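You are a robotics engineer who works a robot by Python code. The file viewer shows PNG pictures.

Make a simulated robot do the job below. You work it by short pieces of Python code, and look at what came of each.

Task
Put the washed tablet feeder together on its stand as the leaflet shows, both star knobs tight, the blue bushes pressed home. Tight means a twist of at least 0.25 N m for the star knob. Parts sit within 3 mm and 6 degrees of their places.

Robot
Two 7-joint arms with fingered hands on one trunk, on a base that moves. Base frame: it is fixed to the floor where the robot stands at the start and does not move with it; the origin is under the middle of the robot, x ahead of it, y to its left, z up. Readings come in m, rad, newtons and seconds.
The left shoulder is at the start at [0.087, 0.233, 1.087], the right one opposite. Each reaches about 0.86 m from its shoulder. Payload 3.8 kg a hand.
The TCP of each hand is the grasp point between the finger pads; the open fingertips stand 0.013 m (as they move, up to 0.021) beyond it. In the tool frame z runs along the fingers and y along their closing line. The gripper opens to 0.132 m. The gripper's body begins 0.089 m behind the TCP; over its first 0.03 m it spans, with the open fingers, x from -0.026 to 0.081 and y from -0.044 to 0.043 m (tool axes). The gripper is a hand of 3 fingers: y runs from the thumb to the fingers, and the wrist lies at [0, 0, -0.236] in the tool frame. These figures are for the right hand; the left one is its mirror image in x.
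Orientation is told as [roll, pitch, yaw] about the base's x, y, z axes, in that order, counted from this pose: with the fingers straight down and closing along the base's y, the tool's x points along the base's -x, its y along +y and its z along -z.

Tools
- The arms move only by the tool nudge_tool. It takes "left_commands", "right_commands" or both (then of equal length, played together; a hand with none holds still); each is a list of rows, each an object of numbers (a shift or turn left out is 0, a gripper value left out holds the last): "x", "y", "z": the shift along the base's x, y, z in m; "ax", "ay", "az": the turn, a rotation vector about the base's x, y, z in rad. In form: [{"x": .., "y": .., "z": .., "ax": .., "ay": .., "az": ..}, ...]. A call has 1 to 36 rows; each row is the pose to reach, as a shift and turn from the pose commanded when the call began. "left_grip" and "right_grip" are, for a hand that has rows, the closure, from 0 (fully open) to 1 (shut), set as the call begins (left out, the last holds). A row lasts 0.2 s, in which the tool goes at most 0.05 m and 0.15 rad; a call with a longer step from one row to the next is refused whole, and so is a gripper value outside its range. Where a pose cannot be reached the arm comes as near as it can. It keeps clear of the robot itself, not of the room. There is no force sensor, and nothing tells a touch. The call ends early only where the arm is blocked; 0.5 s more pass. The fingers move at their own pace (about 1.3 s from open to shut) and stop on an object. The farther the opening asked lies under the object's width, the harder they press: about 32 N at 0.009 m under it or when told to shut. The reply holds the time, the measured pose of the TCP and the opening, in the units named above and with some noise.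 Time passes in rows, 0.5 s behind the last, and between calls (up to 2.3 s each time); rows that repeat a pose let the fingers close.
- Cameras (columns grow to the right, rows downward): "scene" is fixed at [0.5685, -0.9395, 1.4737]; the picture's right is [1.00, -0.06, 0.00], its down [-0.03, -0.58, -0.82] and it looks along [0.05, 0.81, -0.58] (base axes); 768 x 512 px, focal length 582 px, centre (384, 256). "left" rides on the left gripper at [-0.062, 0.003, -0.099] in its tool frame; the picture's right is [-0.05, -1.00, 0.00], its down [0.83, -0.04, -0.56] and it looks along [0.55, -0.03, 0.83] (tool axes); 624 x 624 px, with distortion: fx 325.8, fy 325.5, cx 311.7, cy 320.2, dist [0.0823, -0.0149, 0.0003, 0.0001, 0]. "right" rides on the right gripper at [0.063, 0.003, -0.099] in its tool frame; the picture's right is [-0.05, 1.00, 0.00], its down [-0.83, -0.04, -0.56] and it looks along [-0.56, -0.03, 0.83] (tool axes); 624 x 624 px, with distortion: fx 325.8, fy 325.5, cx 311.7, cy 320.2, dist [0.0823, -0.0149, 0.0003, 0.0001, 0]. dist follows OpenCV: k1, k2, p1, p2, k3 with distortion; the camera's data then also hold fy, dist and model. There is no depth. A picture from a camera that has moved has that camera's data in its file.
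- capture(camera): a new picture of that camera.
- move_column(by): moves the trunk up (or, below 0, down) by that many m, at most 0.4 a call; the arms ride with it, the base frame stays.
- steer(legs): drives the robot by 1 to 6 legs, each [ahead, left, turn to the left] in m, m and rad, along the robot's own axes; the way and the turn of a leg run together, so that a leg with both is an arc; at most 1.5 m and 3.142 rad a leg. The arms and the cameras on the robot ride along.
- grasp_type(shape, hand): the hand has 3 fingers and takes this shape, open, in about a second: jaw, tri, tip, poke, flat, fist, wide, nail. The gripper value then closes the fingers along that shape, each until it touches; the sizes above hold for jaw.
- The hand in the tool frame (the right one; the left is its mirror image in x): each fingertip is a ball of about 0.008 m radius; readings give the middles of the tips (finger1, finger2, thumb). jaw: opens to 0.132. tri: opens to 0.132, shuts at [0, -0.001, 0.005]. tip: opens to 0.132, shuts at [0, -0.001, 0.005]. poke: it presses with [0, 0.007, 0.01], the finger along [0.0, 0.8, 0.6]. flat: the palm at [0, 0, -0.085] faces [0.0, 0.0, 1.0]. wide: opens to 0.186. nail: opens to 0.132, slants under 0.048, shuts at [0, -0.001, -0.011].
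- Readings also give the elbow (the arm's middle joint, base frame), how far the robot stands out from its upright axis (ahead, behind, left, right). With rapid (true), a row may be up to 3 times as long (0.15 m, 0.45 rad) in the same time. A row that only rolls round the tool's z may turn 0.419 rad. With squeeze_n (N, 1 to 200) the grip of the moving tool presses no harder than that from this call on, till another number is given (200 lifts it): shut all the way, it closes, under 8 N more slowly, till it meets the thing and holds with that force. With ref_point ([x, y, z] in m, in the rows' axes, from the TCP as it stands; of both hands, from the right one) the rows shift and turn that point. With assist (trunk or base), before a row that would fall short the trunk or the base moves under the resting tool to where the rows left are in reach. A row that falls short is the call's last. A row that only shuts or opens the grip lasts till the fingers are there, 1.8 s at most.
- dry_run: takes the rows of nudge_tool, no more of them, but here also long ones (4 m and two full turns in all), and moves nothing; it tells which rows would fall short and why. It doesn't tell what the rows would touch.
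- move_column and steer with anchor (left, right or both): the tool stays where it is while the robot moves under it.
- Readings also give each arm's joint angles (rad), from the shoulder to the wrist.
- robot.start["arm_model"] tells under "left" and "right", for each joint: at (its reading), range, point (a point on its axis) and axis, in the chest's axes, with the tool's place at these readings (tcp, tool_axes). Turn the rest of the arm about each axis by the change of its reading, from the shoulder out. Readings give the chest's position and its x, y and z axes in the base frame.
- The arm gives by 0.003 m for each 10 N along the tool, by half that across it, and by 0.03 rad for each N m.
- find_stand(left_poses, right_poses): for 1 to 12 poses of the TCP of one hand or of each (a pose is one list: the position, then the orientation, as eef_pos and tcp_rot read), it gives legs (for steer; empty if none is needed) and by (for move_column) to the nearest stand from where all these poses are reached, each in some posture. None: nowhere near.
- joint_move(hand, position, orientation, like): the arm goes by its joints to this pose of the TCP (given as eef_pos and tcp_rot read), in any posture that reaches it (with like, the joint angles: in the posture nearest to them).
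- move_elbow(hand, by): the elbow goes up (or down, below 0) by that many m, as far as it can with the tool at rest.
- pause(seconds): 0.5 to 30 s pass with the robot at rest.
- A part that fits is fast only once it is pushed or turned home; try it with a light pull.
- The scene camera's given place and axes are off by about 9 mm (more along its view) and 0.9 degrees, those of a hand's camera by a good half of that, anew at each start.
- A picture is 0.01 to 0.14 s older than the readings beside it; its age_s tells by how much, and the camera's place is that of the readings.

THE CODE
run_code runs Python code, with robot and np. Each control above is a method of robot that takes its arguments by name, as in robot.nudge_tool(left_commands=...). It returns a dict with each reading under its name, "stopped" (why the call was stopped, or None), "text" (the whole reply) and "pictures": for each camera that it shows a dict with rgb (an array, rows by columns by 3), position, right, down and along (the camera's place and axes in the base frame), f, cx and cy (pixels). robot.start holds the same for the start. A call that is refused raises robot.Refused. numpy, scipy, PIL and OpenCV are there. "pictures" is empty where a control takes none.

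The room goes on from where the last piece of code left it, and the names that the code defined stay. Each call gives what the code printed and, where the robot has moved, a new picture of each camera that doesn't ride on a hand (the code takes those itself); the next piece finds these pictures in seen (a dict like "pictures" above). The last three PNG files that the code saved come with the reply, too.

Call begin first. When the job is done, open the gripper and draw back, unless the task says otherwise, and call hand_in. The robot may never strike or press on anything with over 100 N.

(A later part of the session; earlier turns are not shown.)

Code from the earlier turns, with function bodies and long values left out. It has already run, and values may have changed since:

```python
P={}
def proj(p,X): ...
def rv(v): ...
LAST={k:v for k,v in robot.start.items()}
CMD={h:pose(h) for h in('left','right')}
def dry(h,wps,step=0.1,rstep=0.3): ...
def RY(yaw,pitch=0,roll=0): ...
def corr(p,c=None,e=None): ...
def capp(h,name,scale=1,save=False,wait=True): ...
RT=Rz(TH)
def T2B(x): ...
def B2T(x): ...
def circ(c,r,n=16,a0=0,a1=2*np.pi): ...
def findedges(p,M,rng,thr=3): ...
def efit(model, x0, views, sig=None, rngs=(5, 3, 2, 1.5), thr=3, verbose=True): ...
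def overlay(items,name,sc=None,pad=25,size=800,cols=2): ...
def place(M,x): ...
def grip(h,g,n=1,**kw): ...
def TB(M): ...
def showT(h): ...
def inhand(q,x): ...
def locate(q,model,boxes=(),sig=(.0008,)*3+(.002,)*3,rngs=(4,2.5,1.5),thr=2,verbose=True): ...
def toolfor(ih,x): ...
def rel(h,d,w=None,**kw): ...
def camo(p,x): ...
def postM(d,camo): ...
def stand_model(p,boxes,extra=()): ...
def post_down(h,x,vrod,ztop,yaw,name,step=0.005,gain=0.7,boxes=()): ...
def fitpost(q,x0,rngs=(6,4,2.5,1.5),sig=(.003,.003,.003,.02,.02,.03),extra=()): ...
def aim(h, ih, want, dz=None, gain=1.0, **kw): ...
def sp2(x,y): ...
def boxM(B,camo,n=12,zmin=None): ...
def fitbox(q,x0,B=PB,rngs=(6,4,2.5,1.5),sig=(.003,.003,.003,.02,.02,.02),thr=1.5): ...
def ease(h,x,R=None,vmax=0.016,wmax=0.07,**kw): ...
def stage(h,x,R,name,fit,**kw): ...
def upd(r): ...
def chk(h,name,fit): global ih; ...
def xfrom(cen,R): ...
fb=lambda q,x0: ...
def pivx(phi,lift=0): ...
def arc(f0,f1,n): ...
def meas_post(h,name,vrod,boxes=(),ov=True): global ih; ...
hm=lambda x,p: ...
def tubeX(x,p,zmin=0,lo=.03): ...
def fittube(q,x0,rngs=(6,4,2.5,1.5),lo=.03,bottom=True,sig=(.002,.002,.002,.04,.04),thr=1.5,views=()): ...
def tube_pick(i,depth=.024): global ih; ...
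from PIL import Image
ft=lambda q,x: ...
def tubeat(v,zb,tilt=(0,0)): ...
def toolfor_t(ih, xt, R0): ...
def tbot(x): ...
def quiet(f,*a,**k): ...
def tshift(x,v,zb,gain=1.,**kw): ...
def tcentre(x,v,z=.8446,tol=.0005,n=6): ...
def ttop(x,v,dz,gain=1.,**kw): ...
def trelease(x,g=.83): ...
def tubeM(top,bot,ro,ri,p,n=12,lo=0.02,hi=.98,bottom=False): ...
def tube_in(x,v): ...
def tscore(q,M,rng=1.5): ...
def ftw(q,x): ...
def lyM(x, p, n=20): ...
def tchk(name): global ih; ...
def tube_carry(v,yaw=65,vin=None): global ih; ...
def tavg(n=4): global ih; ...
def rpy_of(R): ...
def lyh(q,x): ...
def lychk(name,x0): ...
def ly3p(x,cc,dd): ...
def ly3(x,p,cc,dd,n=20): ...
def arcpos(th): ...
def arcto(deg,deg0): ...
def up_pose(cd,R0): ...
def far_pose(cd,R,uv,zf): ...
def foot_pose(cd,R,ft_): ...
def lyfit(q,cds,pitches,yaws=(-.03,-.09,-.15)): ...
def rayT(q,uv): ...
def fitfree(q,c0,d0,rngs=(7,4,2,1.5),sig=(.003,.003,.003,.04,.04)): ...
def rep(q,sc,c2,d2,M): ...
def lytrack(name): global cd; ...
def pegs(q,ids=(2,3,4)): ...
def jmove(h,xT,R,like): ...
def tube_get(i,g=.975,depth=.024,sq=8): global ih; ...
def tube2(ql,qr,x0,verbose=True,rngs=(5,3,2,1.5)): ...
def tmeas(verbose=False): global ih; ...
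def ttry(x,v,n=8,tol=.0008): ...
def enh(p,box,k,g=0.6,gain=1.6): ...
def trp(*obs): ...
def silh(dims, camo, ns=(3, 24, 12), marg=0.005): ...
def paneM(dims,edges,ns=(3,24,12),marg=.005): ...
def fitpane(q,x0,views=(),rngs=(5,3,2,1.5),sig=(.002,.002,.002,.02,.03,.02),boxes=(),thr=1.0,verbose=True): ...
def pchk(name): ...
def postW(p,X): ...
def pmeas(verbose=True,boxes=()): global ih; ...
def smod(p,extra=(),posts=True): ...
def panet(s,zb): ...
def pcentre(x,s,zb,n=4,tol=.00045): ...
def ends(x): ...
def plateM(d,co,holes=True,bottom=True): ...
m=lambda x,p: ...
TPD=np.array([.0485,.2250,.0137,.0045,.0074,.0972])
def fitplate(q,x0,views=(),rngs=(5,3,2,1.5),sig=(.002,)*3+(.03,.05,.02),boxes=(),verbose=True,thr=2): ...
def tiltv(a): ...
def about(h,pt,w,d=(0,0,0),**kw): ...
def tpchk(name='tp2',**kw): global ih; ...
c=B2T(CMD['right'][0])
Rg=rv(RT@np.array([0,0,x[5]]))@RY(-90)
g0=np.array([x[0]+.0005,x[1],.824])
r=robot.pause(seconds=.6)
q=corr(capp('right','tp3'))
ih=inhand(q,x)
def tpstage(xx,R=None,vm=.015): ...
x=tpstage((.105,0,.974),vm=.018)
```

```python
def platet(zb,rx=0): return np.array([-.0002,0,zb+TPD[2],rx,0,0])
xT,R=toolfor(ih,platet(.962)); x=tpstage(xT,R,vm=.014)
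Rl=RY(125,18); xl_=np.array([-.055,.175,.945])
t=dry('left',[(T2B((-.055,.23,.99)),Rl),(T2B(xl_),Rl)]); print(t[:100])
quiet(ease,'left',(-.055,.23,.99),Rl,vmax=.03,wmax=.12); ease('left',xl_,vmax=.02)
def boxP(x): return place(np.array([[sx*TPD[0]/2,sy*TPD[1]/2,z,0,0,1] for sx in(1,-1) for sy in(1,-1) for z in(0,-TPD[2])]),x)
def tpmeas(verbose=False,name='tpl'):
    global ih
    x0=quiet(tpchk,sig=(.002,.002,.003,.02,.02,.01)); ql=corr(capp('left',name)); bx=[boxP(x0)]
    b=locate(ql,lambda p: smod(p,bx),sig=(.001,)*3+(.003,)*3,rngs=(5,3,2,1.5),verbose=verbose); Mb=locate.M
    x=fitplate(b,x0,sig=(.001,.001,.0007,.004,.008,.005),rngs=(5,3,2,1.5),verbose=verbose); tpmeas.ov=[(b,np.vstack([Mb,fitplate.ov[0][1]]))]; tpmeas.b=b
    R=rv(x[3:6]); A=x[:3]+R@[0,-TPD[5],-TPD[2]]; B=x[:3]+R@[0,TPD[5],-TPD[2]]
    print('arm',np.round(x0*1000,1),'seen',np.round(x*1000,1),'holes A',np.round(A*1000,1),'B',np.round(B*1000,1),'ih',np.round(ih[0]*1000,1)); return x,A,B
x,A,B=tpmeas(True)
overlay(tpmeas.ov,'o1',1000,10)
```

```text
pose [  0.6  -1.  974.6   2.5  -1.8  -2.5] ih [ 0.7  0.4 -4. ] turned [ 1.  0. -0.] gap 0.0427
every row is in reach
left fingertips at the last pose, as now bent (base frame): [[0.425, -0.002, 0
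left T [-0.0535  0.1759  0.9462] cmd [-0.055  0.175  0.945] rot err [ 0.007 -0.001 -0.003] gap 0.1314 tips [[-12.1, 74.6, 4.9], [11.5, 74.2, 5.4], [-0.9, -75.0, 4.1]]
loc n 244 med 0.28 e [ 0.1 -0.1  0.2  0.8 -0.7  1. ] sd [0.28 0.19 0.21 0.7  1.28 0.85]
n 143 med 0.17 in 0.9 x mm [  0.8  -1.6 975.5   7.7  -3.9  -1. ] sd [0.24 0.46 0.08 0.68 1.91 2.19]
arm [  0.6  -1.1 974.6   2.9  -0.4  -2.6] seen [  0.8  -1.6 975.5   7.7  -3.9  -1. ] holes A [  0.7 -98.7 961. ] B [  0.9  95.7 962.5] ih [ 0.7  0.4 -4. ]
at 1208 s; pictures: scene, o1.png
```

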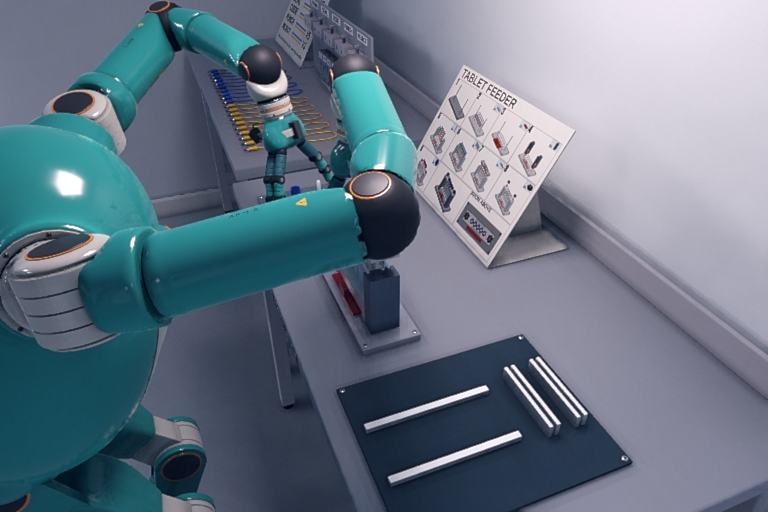

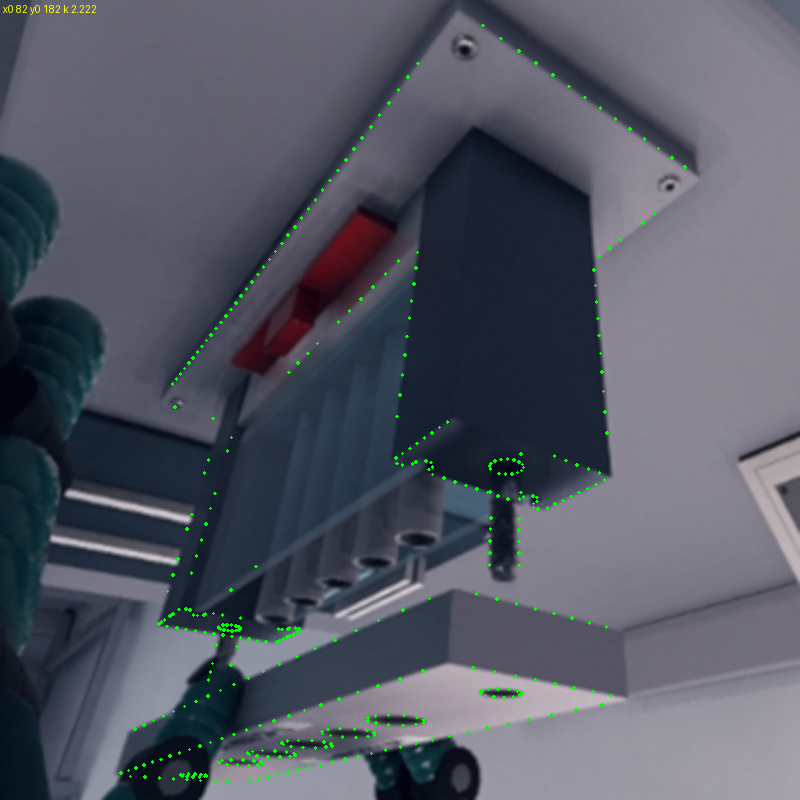

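```python
def tpcorr(x,A,B,zB,rx,gain=.8,**kw):
    eu=(A[0]+B[0])/2+.0001; ev=(A[1]+B[1])/2; yaw=(B[0]-A[0])/.194; ez=(zB-rx*.097)-(A[2]+B[2])/2
    quiet(rel,'right',(-eu*gain,-ev*gain,ez),((rx-x[3])*gain,-x[4]*.5*gain,yaw*gain*.7),**kw)
tpcorr(x,A,B,.9535,-.010,gain=1,step=.002,rstep=.01); x,A,B=tpmeas()
for k in range(3):
    if max(abs(B[0]),abs(B[1]-.0972),abs(A[0])*.6)<.00055: break
    tpcorr(x,A,B,.9535,-.010,gain=.7,step=.002,rstep=.01); x,A,B=tpmeas()
overlay(tpmeas.ov,'o1',1000,10)
```

```text
arm [ -1.6   1.4 967.2 -14.9  -0.5   5. ] seen [ -1.7   1.4 968.4  -8.9   3.2   7.1] holes A [ -1.  -95.9 955.5] B [ -2.4  98.4 953.8] ih [ 0.5  0.4 -3.9]
arm [ -0.2  -0.2 968.1 -15.3   3.8  -3.4] seen [  0.   -0.6 968.8  -8.5   3.8  -1.9] holes A [ -0.2 -98.  955.9] B [  0.2  96.4 954.3] ih [ 0.7  0.4 -4. ]
arm [ -0.6   1.7 967.7 -15.9   2.   -3.9] seen [ -0.7   1.2 968.6  -7.8   4.1  -1.3] holes A [ -0.9 -96.1 955.7] B [ -0.7  98.3 954.2] ih [ 0.8  0.4 -4. ]
arm [  0.6  -0.  966.6 -17.8   1.8  -3.8] seen [  0.1  -0.1 967.4 -10.3  -3.   -0.3] holes A [  0.1 -97.4 954.7] B [  0.2  97.  952.7] ih [ 0.7  0.5 -4. ]
at 1218 s; pictures: scene, o1.png
```

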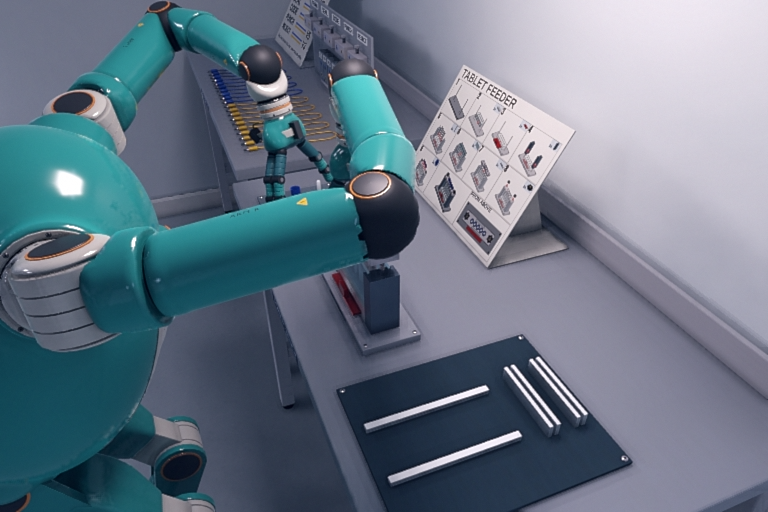

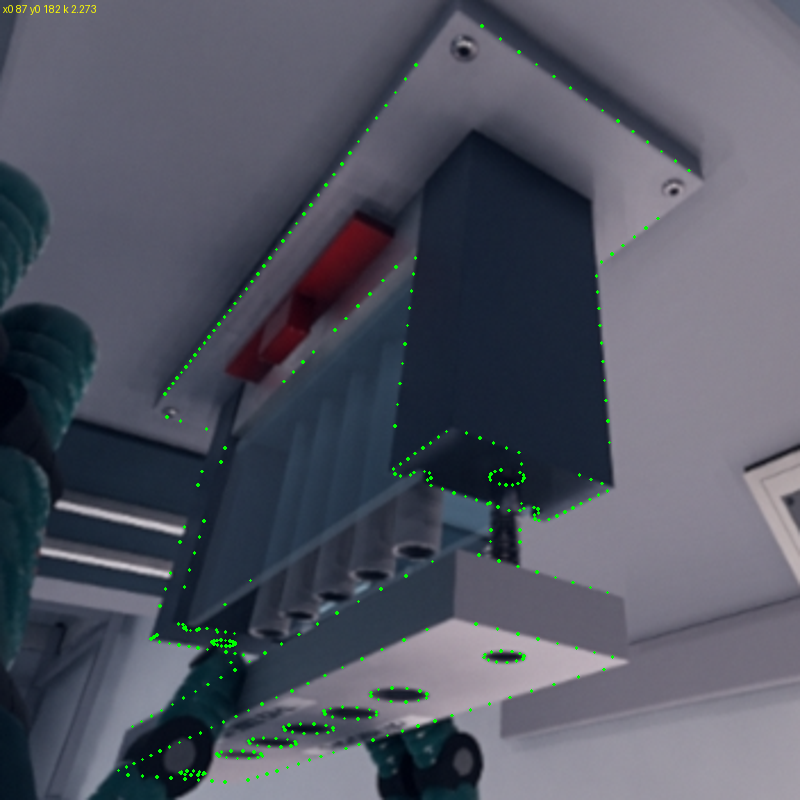

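```python
quiet(rel,'right',(0,0,-.007),step=.001); showT('right'); x,A,B=tpmeas()
overlay(tpmeas.ov,'o1',1000,10)
```

```text
right T [ 0.0017 -0.      0.9544] cmd [ 0.     -0.0003  0.9561] rot err [ 0.001 -0.002 -0.001] gap 0.0427 tips [[12.3, 28.5, 4.6], [-12.4, 28.8, 4.7], [0.4, -29.1, 4.3]]
arm [  0.9   0.4 958.4 -18.2   1.1  -0.5] seen [  1.4  -0.7 958.5 -10.   -0.2  -1.1] holes A [  1.3 -98.  945.8] B [  1.5  96.4 943.9] ih [ 0.8  0.4 -4. ]
at 1221 s; pictures: scene, o1.png
```

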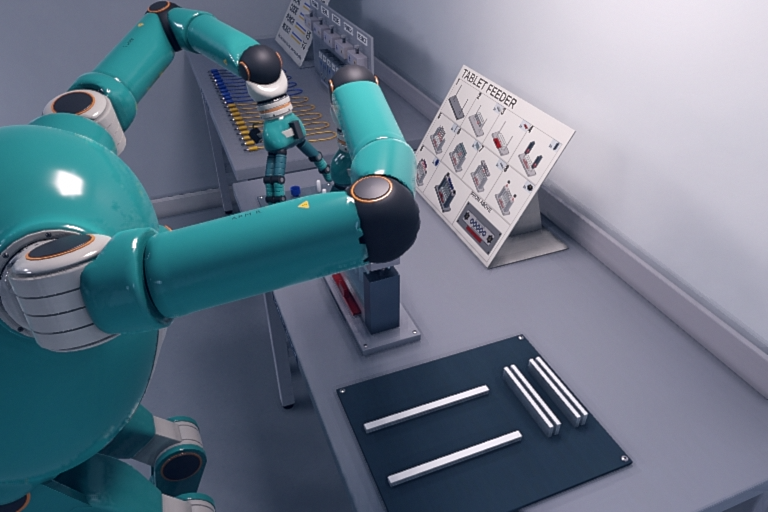

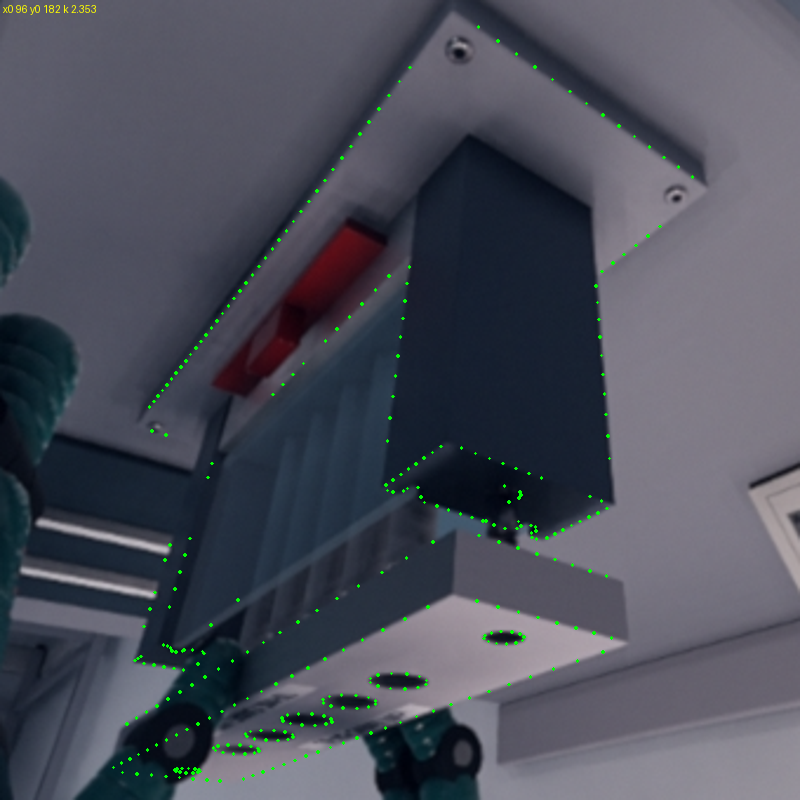

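```python
quiet(rel,'right',(-.0006,.0003,.9325-(A[2]+B[2])/2),(.009,0,0),step=.002); showT('right'); x,A,B=tpmeas()
Image.fromarray(P['tp2']['rgb']).save('now0.png')
overlay(tpmeas.ov,'o1',1000,10)
```

```text
right T [-0.     -0.0017  0.9429] cmd [-0.0006 -0.      0.9438] rot err [-0.008 -0.002 -0.001] gap 0.0428 tips [[12.3, 28.5, 4.6], [-12.4, 28.8, 4.7], [0.4, -29.1, 4.3]]
arm [  0.7  -0.6 946.8  -8.3   0.7  -0.3] seen [  1.2  -0.2 947.2  -5.5   0.2   0.3] holes A [  1.3 -97.5 934. ] B [  1.2  96.9 933. ] ih [ 0.7  0.3 -4. ]
at 1224 s; pictures: scene, now0.png, o1.png
```

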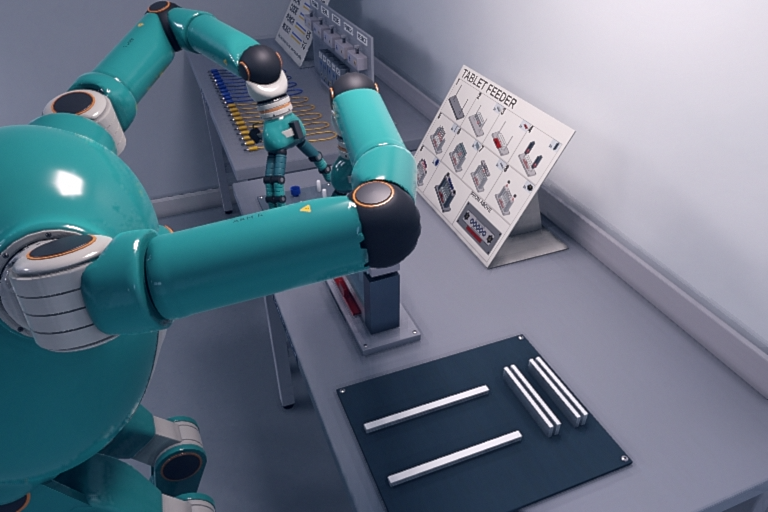

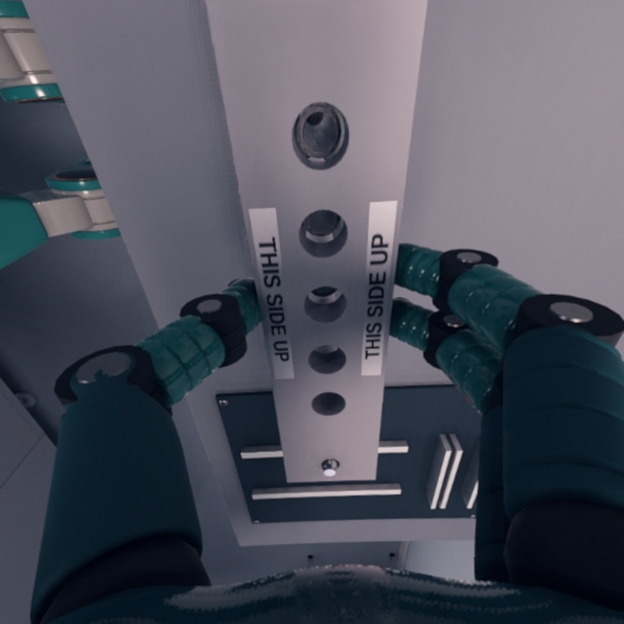

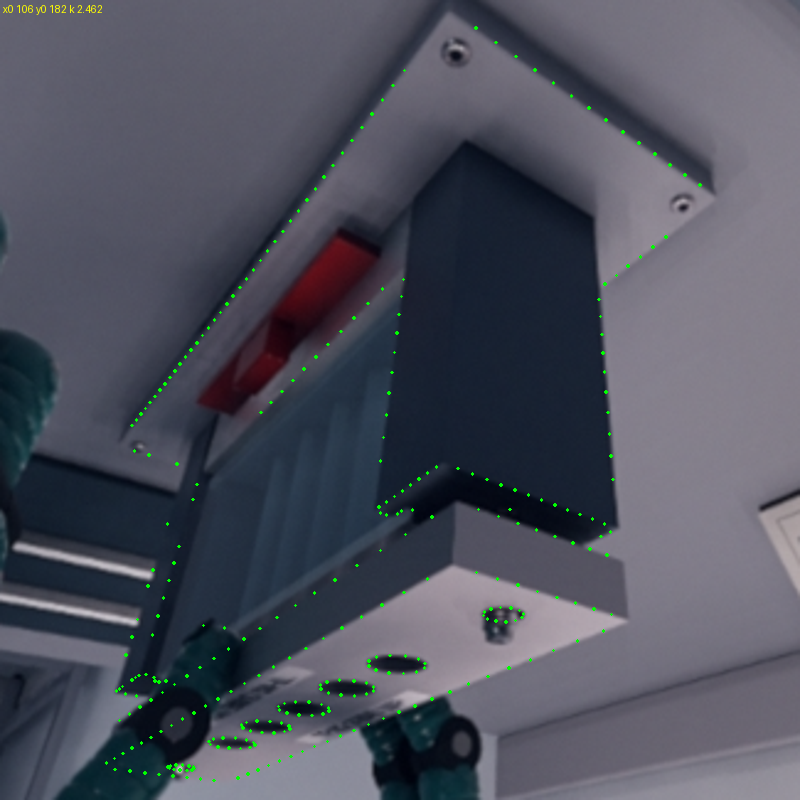

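```python
quiet(rel,'right',(-.0004,.0002,-.006),(.003,0,0),step=.001); showT('right'); x,A,B=tpmeas()
if (A[2]+B[2])/2<.9285:
    quiet(rel,'right',(0,0,.9228-(A[2]+B[2])/2),step=.001); showT('right'); x,A,B=tpmeas()
Image.fromarray(P['tp2']['rgb']).save('now0.png')
overlay(tpmeas.ov,'o1',1000,10)
```

```text
right T [ 0.0002 -0.0004  0.9367] cmd [-0.001   0.0002  0.9378] rot err [-0.004  0.001 -0.003] gap 0.0427 tips [[12.3, 28.5, 4.6], [-12.4, 28.8, 4.7], [0.4, -29.1, 4.3]]
arm [ -0.1   0.2 941.   -4.1   1.4  -2.8] seen [ -0.2   0.3 939.8  -4.7  -2.2  -1.4] holes A [ -0.3 -97.  926.5] B [ -0.   97.4 925.6] ih [ 0.7  0.2 -4.1]
right T [-0.0007 -0.001   0.9345] cmd [-0.001   0.0002  0.9345] rot err [-0.003  0.002 -0.001] gap 0.0427 tips [[12.3, 28.5, 4.6], [-12.4, 28.8, 4.7], [0.4, -29.1, 4.3]]
arm [ -0.7   0.5 938.6  -4.3   3.   -1. ] seen [  0.    0.1 938.5   0.7   1.9  -1. ] holes A [ -0.1 -97.1 924.7] B [  0.1  97.3 924.8] ih [ 0.7  0.2 -4. ]
at 1230 s; pictures: scene, now0.png, o1.png
```

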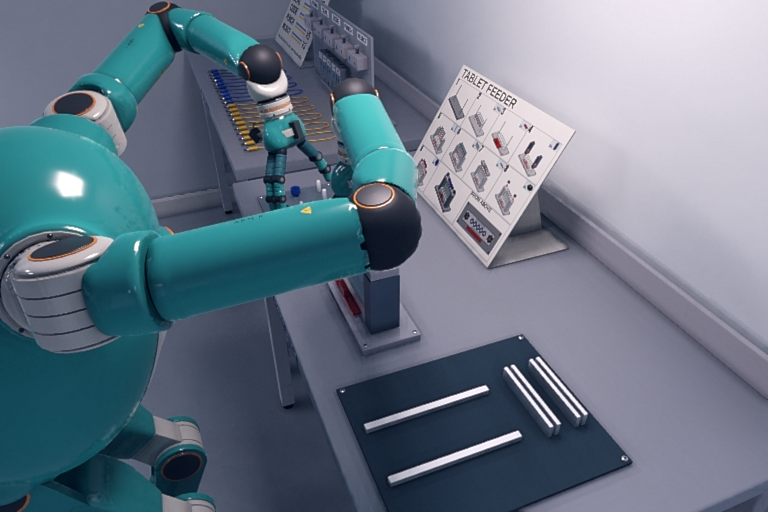

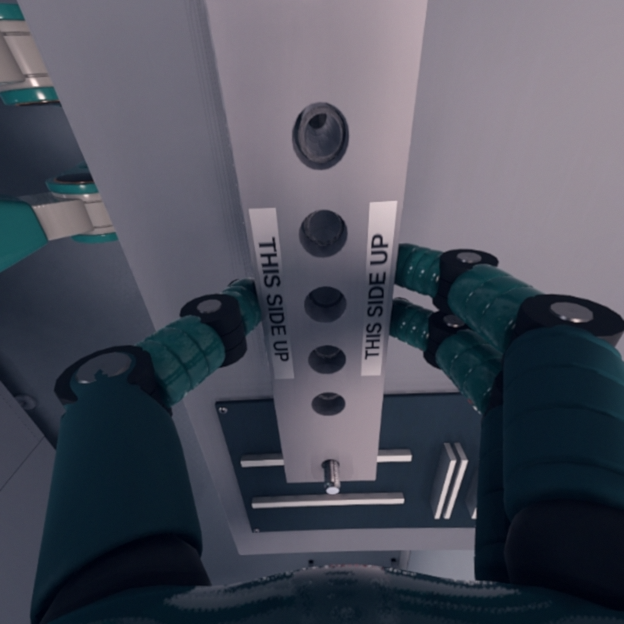

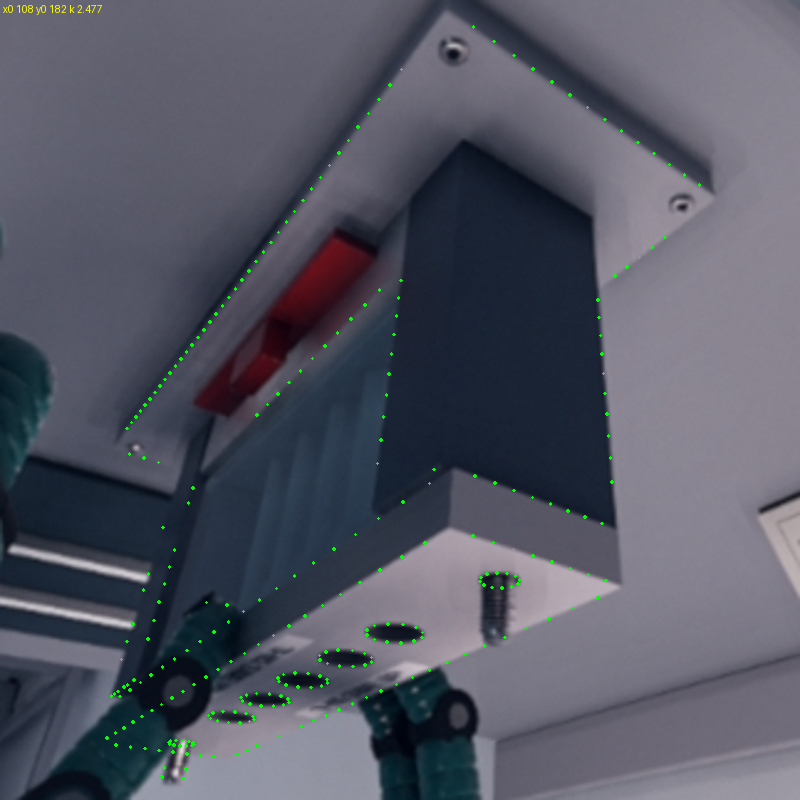

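```python
quiet(rel,'right',(0,0,-.0012),step=.001); showT('right')
grip('right',.5,n=3); r=robot.pause(seconds=.8); upd(r)
c=B2T(CMD['right'][0]); ease('right',(c[0],c[1],1.0),vmax=.015); quiet(ease,'right',(.06,-.03,1.01),grip=.1); r=robot.pause(seconds=.6); upd(r)
XTOP=platet(.9238); bx=[boxP(XTOP)]
a=locate(corr(capp('right','tq1')),lambda p: smod(p,bx),sig=(.001,)*3+(.003,)*3,rngs=(5,3,2,1.5)); b=locate(corr(capp('left','tq1l')),lambda p: smod(p,bx),sig=(.001,)*3+(.003,)*3,rngs=(5,3,2,1.5))
XTOP=fitplate(a,XTOP,[b]); overlay(fitplate.ov,'o1',800,40)
```

```text
right T [-0.0002  0.0006  0.933 ] cmd [-0.001   0.0002  0.9333] rot err [-0.003  0.002 -0.001] gap 0.0427 tips [[12.3, 28.5, 4.6], [-12.4, 28.8, 4.7], [0.4, -29.1, 4.3]]
right T [0.0001 0.0006 0.9988] cmd [-0.001   0.0002  1.    ] rot err [-0.003  0.001 -0.001] gap 0.0654 tips [[12.4, 40.8, 4.7], [-12.5, 41.0, 5.2], [0.6, -41.7, 3.8]]
loc n 73 med 0.17 e [ 0.1 -0.3  0.4  0.3 -1.7 -0.1] sd [0.69 0.83 0.97 2.2  2.29 1.16]
loc n 111 med 0.21 e [ 0.3  0.2 -0.1  2.6 -0.7  0.8] sd [0.37 0.33 0.65 1.78 1.62 1.  ]
n 296 med 0.28 in 0.79 x mm [ -0.9   0.6 937.4   2.7   6.9  -1.2] sd [0.04 0.06 0.04 0.54 2.03 0.66]
at 1239 s; pictures: scene, o1.png
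```

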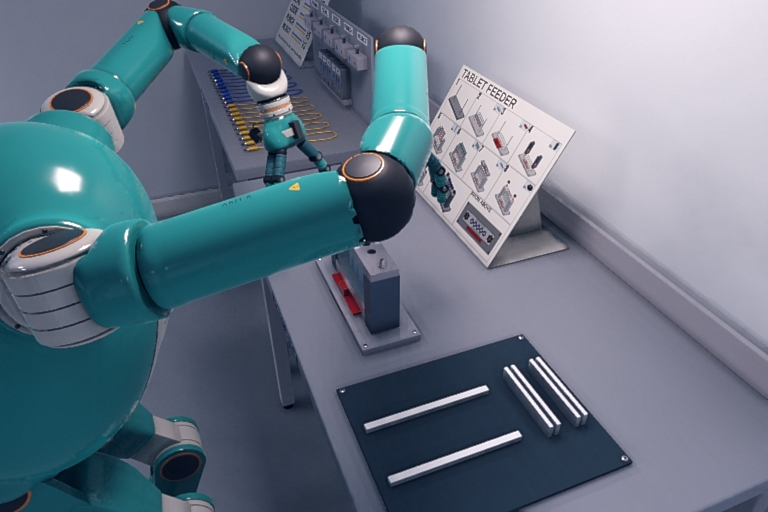

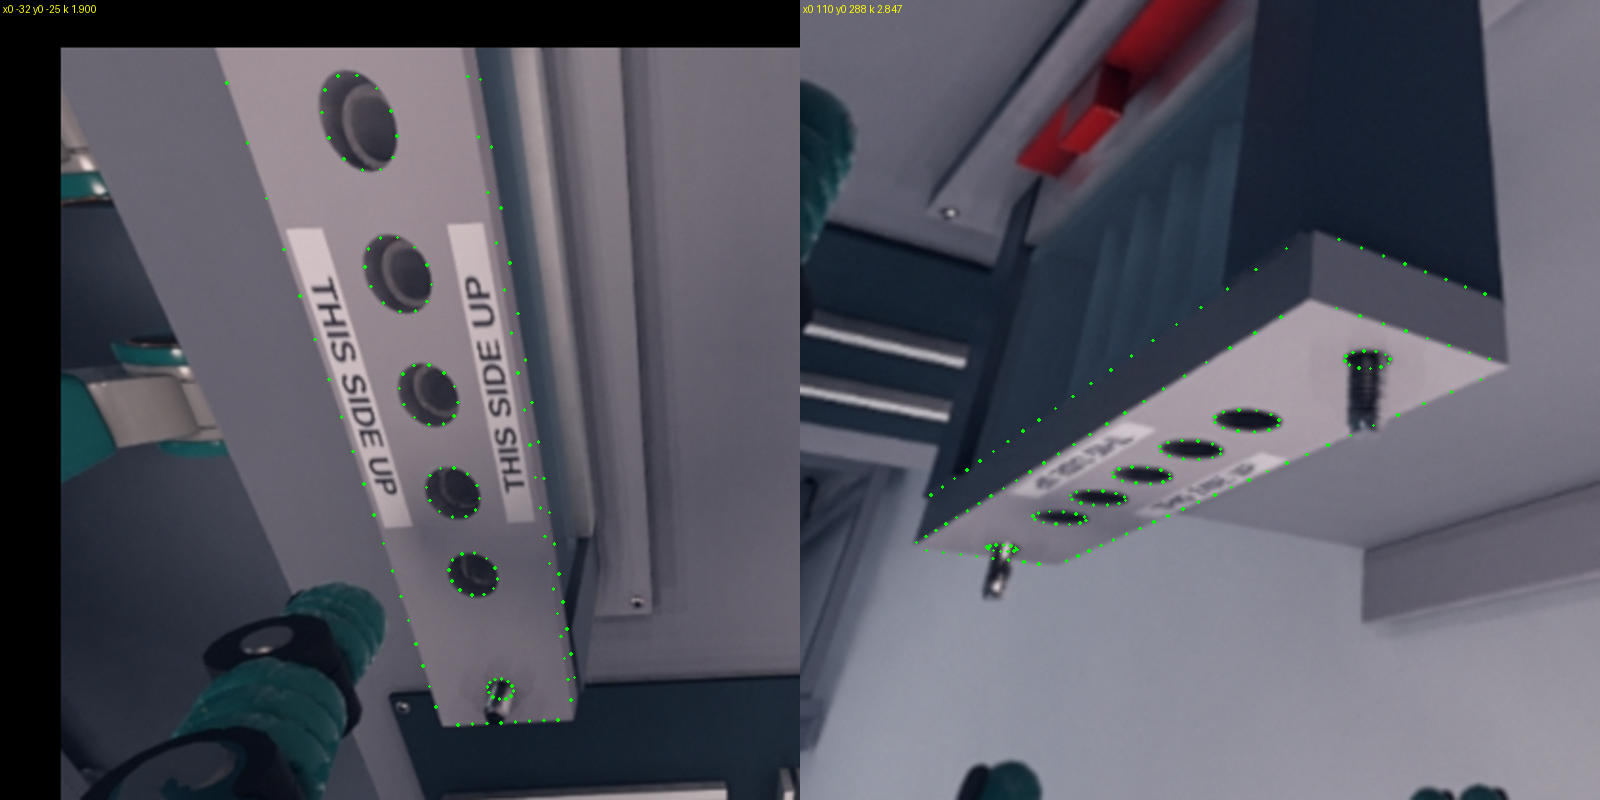

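```python
quiet(ease,'right',(.04,-.30,1.03),RY(-90),vmax=.04,grip=0)
KV={}
quiet(ease,'left',(-.05,.24,.99),RY(90),vmax=.03,wmax=.12)
for nm,xx,R in [('k1',(-.06,.22,.90),RY(90)),('k2',(-.05,.31,.90),RY(90)),('k3',(-.04,.39,.90),RY(90)),('k4',(-.04,.36,.89),RY(0)),('k5',(-.05,.26,.89),RY(0))]:
    t=dry('left',[(T2B(xx),R)])
    if t.startswith('every'):
        quiet(ease,'left',xx,R,vmax=.03,wmax=.12); r=robot.pause(seconds=.6); upd(r); KV[nm]=corr(capp('left',nm))
    else: print(nm,t[:200])
ims=[KV[k]['rgb'] for k in KV]
while len(ims)<6: ims.append(ims[0]*0)
Image.fromarray(np.vstack([np.hstack(ims[:3]),np.hstack(ims[3:6])])).save('now0.png'); print(list(KV))
```

```text
['k1', 'k2', 'k3', 'k4', 'k5']
at 1260 s; pictures: scene, now0.png
```

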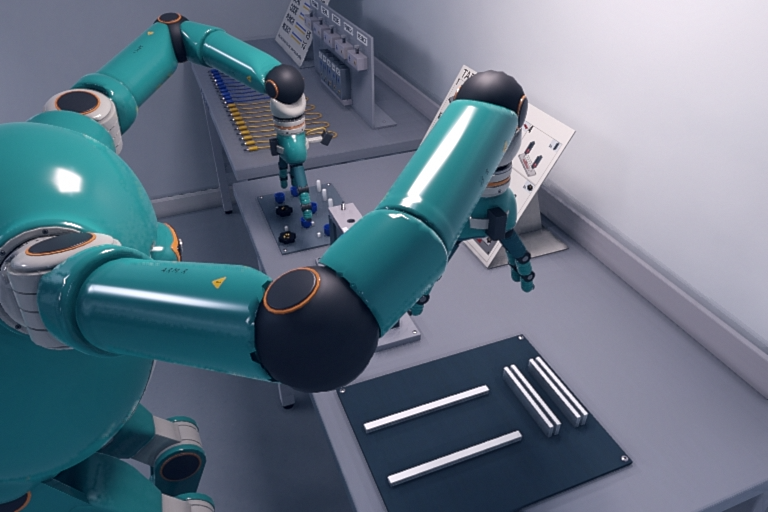

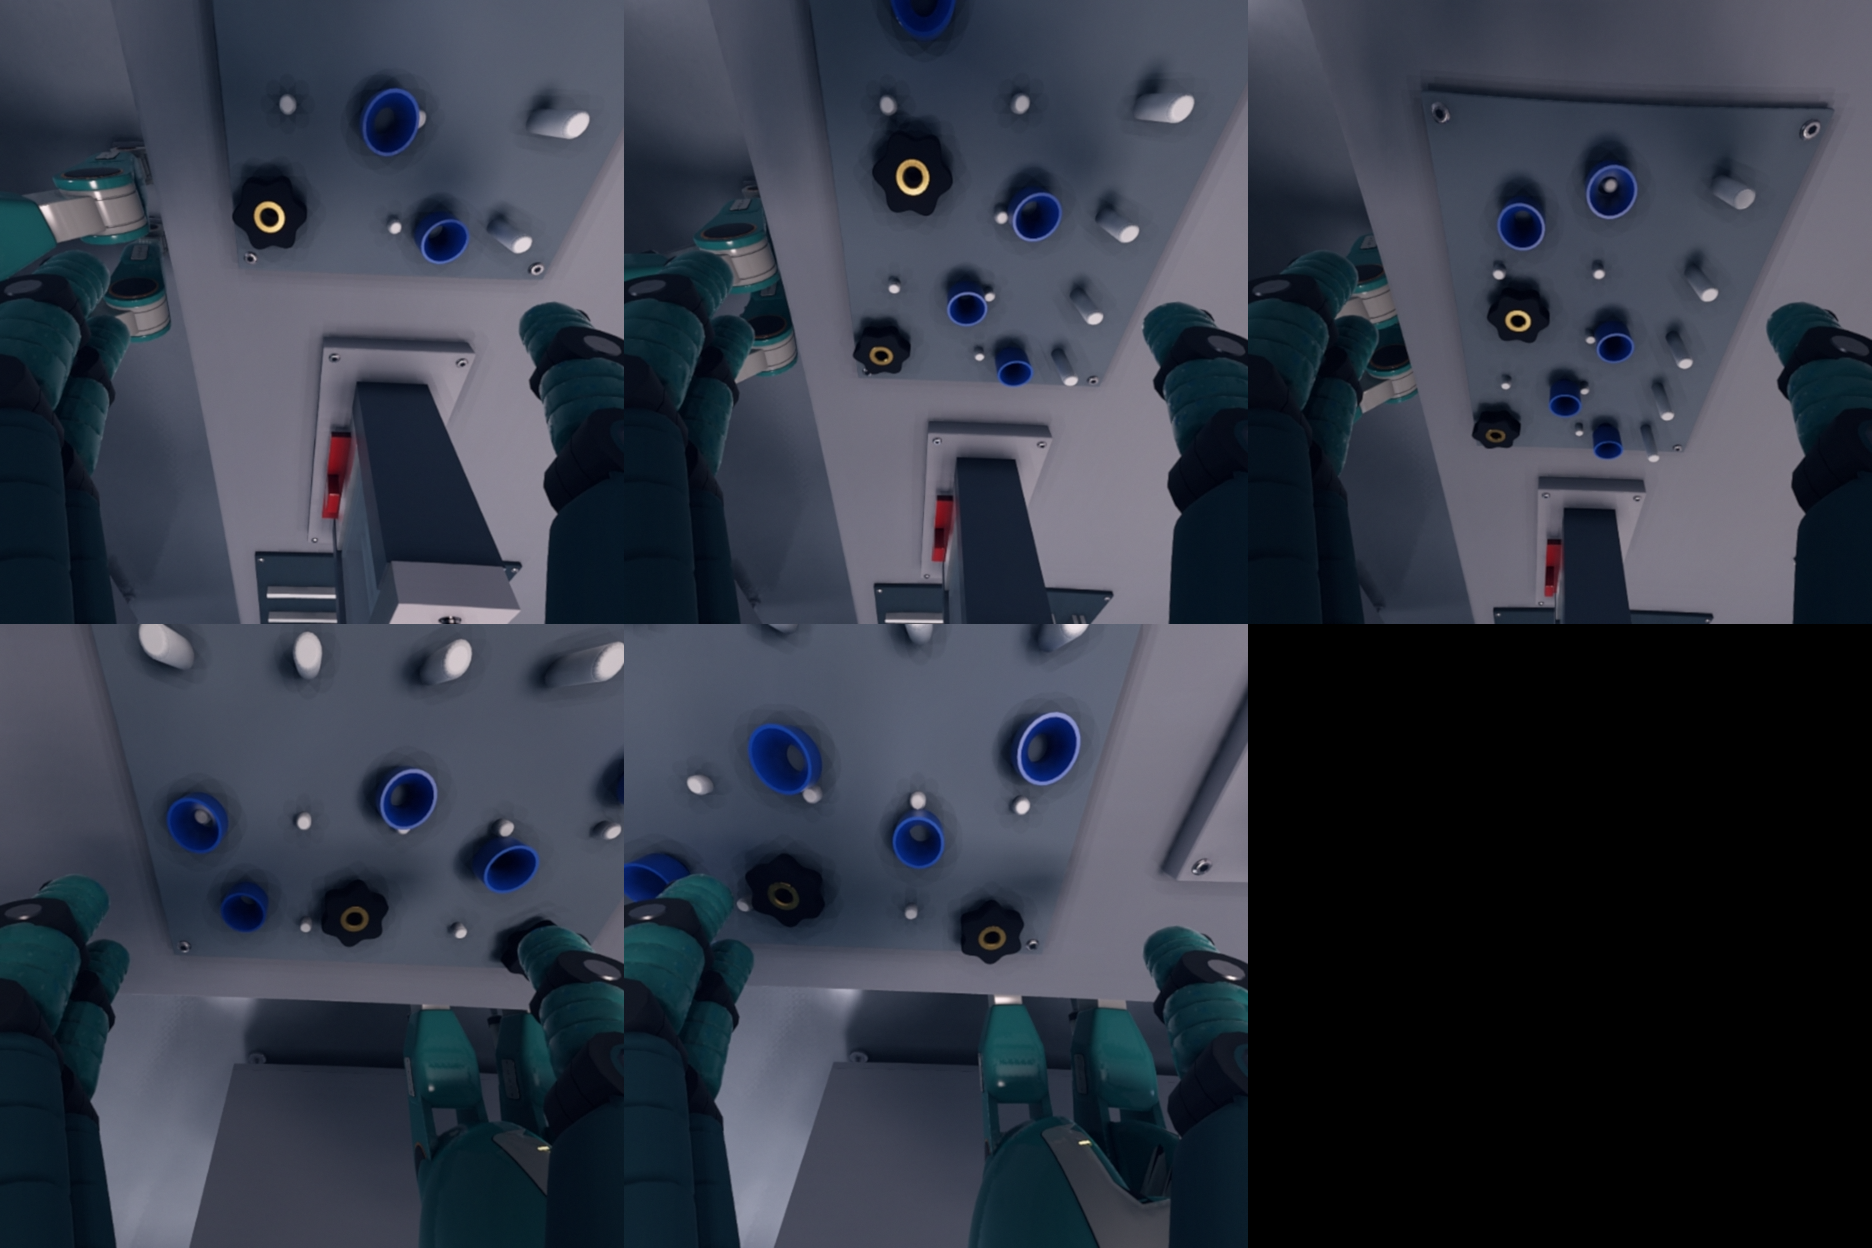

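```python
VS=list(KV.values())
KN=[]
for a,b in [((KV['k1'],(269,217)),(KV['k5'],(992-624,937-624))),((KV['k2'],(912-624,177)),(KV['k4'],(354,918-624)))]:
    X,e=trp(a,b); m=lambda x,p: TB(np.vstack([circ(x[:3],x[3],14),circ(x[:3],x[4],14)]))
    KN.append(efit(m,np.r_[X,.0042,.007],VS,sig=(.002,.002,.002,.001,.001),rngs=(4,2,1.5),thr=3))
BU=[]
for a,b in [((KV['k1'],(443,240)),(KV['k5'],(1048-624,748-624))),((KV['k1'],(391,121)),(KV['k5'],(918-624,840-624))),((KV['k2'],(1037-624,216)),(KV['k4'],(408,798-624))),((KV['k3'],(1521-1248,226)),(KV['k4'],(243,911-624))),((KV['k3'],(1612-1248,191)),(KV['k4'],(195,824-624)))]:
    X,e=trp(a,b); m=lambda x,p: TB(circ(x[:3],x[3],20))
    BU.append(efit(m,np.r_[X,.0105],VS,sig=(.002,.002,.002,.001),rngs=(4,2,1.5),thr=3))
xx,R=(-.08,.34,.875),RY(90,45)
t=dry('left',[(T2B((-.07,.33,.92)),RY(90)),(T2B(xx),R)]); print(t[:200])
if t.startswith('every'):
    quiet(ease,'left',(-.07,.33,.92),RY(90),vmax=.03,wmax=.12); quiet(ease,'left',xx,R,vmax=.03,wmax=.1); r=robot.pause(seconds=.6); upd(r); KV['k6']=corr(capp('left','k6')); print(LAST['left_joint angles'])
    enh(KV['k6'],(200,150,520,400),4,.55,1.5).save('o1.png')
enh(KV['k2'],(230,110,350,240),7,.5,1.8).save('o2.png')
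```

```text
n 114 med 0.27 in 0.75 x mm [-85.3 230.3 823.3   4.4   7.5] sd [0.06 0.1  0.15 0.07 0.05]
n 112 med 0.24 in 0.79 x mm [-65.5 339.1 822.9   4.5   7.5] sd [0.06 0.05 0.13 0.06 0.04]
n 80 med 0.53 in 0.57 x mm [  2.3 222.7 826.9  10.9] sd [0.07 0.09 0.19 0.05]
n 100 med 0.45 in 0.61 x mm [-33.8 272.2 827.5  10.7] sd [0.07 0.06 0.12 0.04]
n 80 med 0.33 in 0.65 x mm [ -5.4 325.4 827.3  10.8] sd [0.07 0.05 0.14 0.04]
n 59 med 0.53 in 0.56 x mm [-61.9 398.4 827.8  10.7] sd [0.09 0.06 0.2  0.05]
n 40 med 0.29 in 0.62 x mm [-20.  416.2 827.7  10.8] sd [0.1  0.06 0.2  0.05]
every row is in reach
left fingertips at the last pose, as now bent (base frame): [[0.333, 0.184, 0.863], [0.338, 0.167, 0.88], [0.478, 0.221, 0.872]]
[1.571, 1.901, -1.557, 1.878, -0.499, 1.031, -0.168]
at 1268 s; pictures: scene, o1.png, o2.png
```

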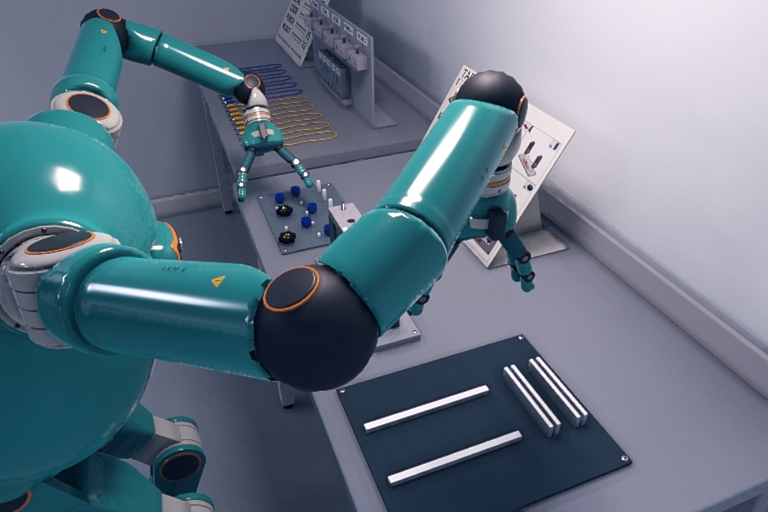

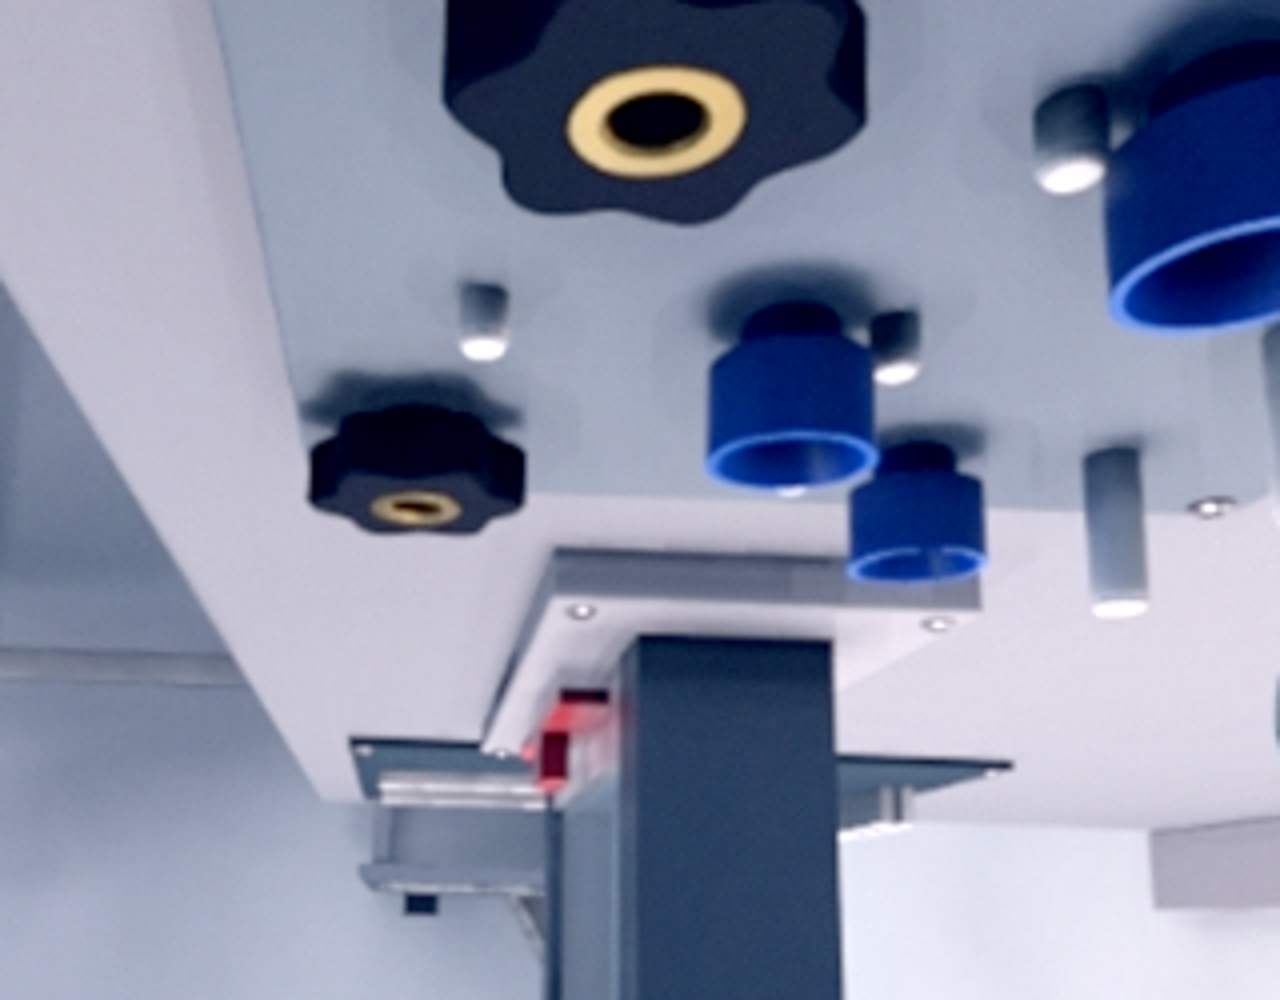

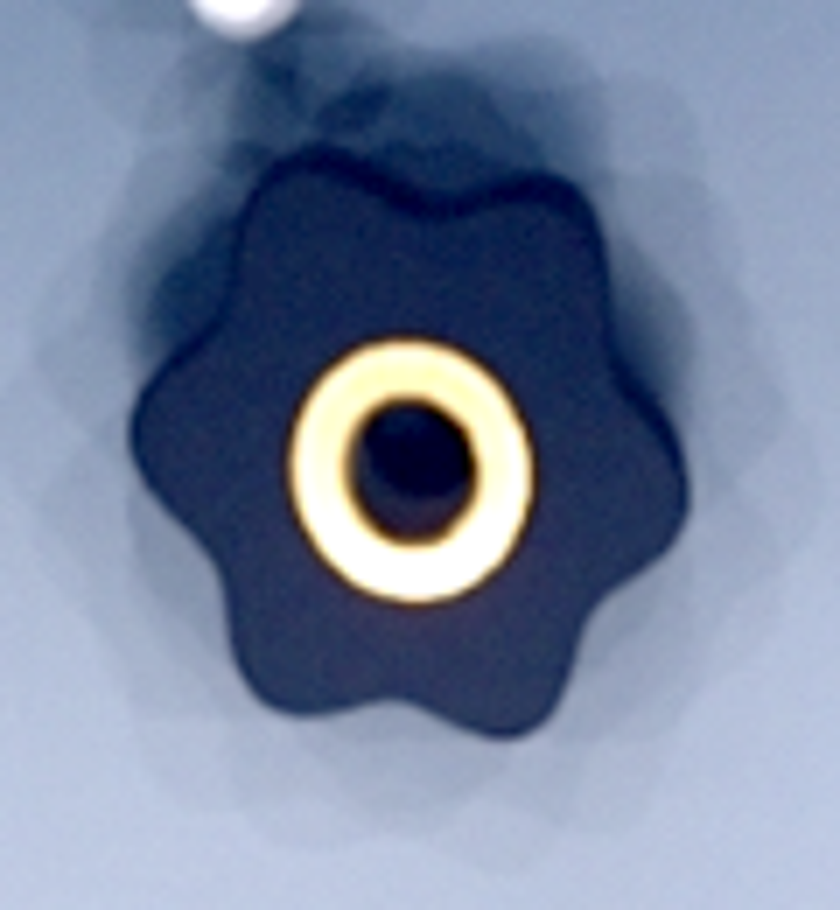

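```python
def starM(r0,a,n=48,z=0):
    th=np.linspace(0,2*np.pi,n,endpoint=False)+.03; r=r0+a*np.cos(6*th); dr=-6*a*np.sin(6*th)
    d=np.c_[dr*np.cos(th)-r*np.sin(th),dr*np.sin(th)+r*np.cos(th),0*th]; d/=np.linalg.norm(d,axis=1)[:,None]
    return np.c_[r*np.cos(th),r*np.sin(th),0*th+z,d]
def starvis(M,co):
    # top edge only where it is the outline (side faces turned away)
    n=np.c_[M[:,4],-M[:,3],0*M[:,0]]; return ((co-M[:,:3])*n).sum(1)<.002
def lobe(q,X,r0=.0158,a=.0018):
    # lobe angle from the dark mask on the top plane, far side only
    best=[]
    for ph in np.radians(np.arange(0,60,1.)):
        x=np.r_[X[:3],0,0,ph]; M=starM(r0,a); M=M[starvis(M,camo(q,x))]; W=place(M,x); E,nn,ok=findedges(q,W,2.5,1.5); d=np.abs(((proj(q,W[:,:3])-E)*nn).sum(1)); best.append((ok*np.exp(-.5*(d/1.)**2)).mean())
    return np.radians(np.argmax(best)),max(best)
XK=[]
for X,vs in [(KN[0],('k1','k5')),(KN[1],('k2','k4'))]:
    ph,sc=lobe(KV[vs[0]],X); print(np.degrees(ph),sc); x0=np.r_[X[:3],0,0,ph]
    VV=[KV[k] for k in vs]; K={id(p):starvis(starM(.0158,.0018),camo(p,x0)) for p in VV}
    m=lambda x,p: place(np.vstack([starM(x[4],x[5])[K[id(p)]],circ((0,0,0),.0075,14)]),np.r_[x[:3],0,0,x[3]])
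    xx=efit(m,np.r_[X[:3],ph,.0158,.0018],VV,sig=(.001,.001,.001,.1,.001,.001),rngs=(4,2,1.5),thr=1.5); XK.append(xx)
overlay([(p,m(xx,p)) for p in VV],'o1',600,15)
print(LAST["left joints allow a turn about the tool's z of"])
```

```text
6.000000000000001 0.6042418047937691
n 84 med 0.34 in 0.73 x mm [-85.2 230.5 823.7 103.4  16.4   1.8] sd [0.07 0.08 0.24 9.69 0.09 0.09]
50.0 0.3930962818787521
n 85 med 0.17 in 0.89 x mm [-65.6 339.1 821.7 983.8  16.9   1.8] sd [0.06 0.06 0.23 5.13 0.07 0.05]
[2.793, -3.142]
at 1268 s; pictures: o1.png
```

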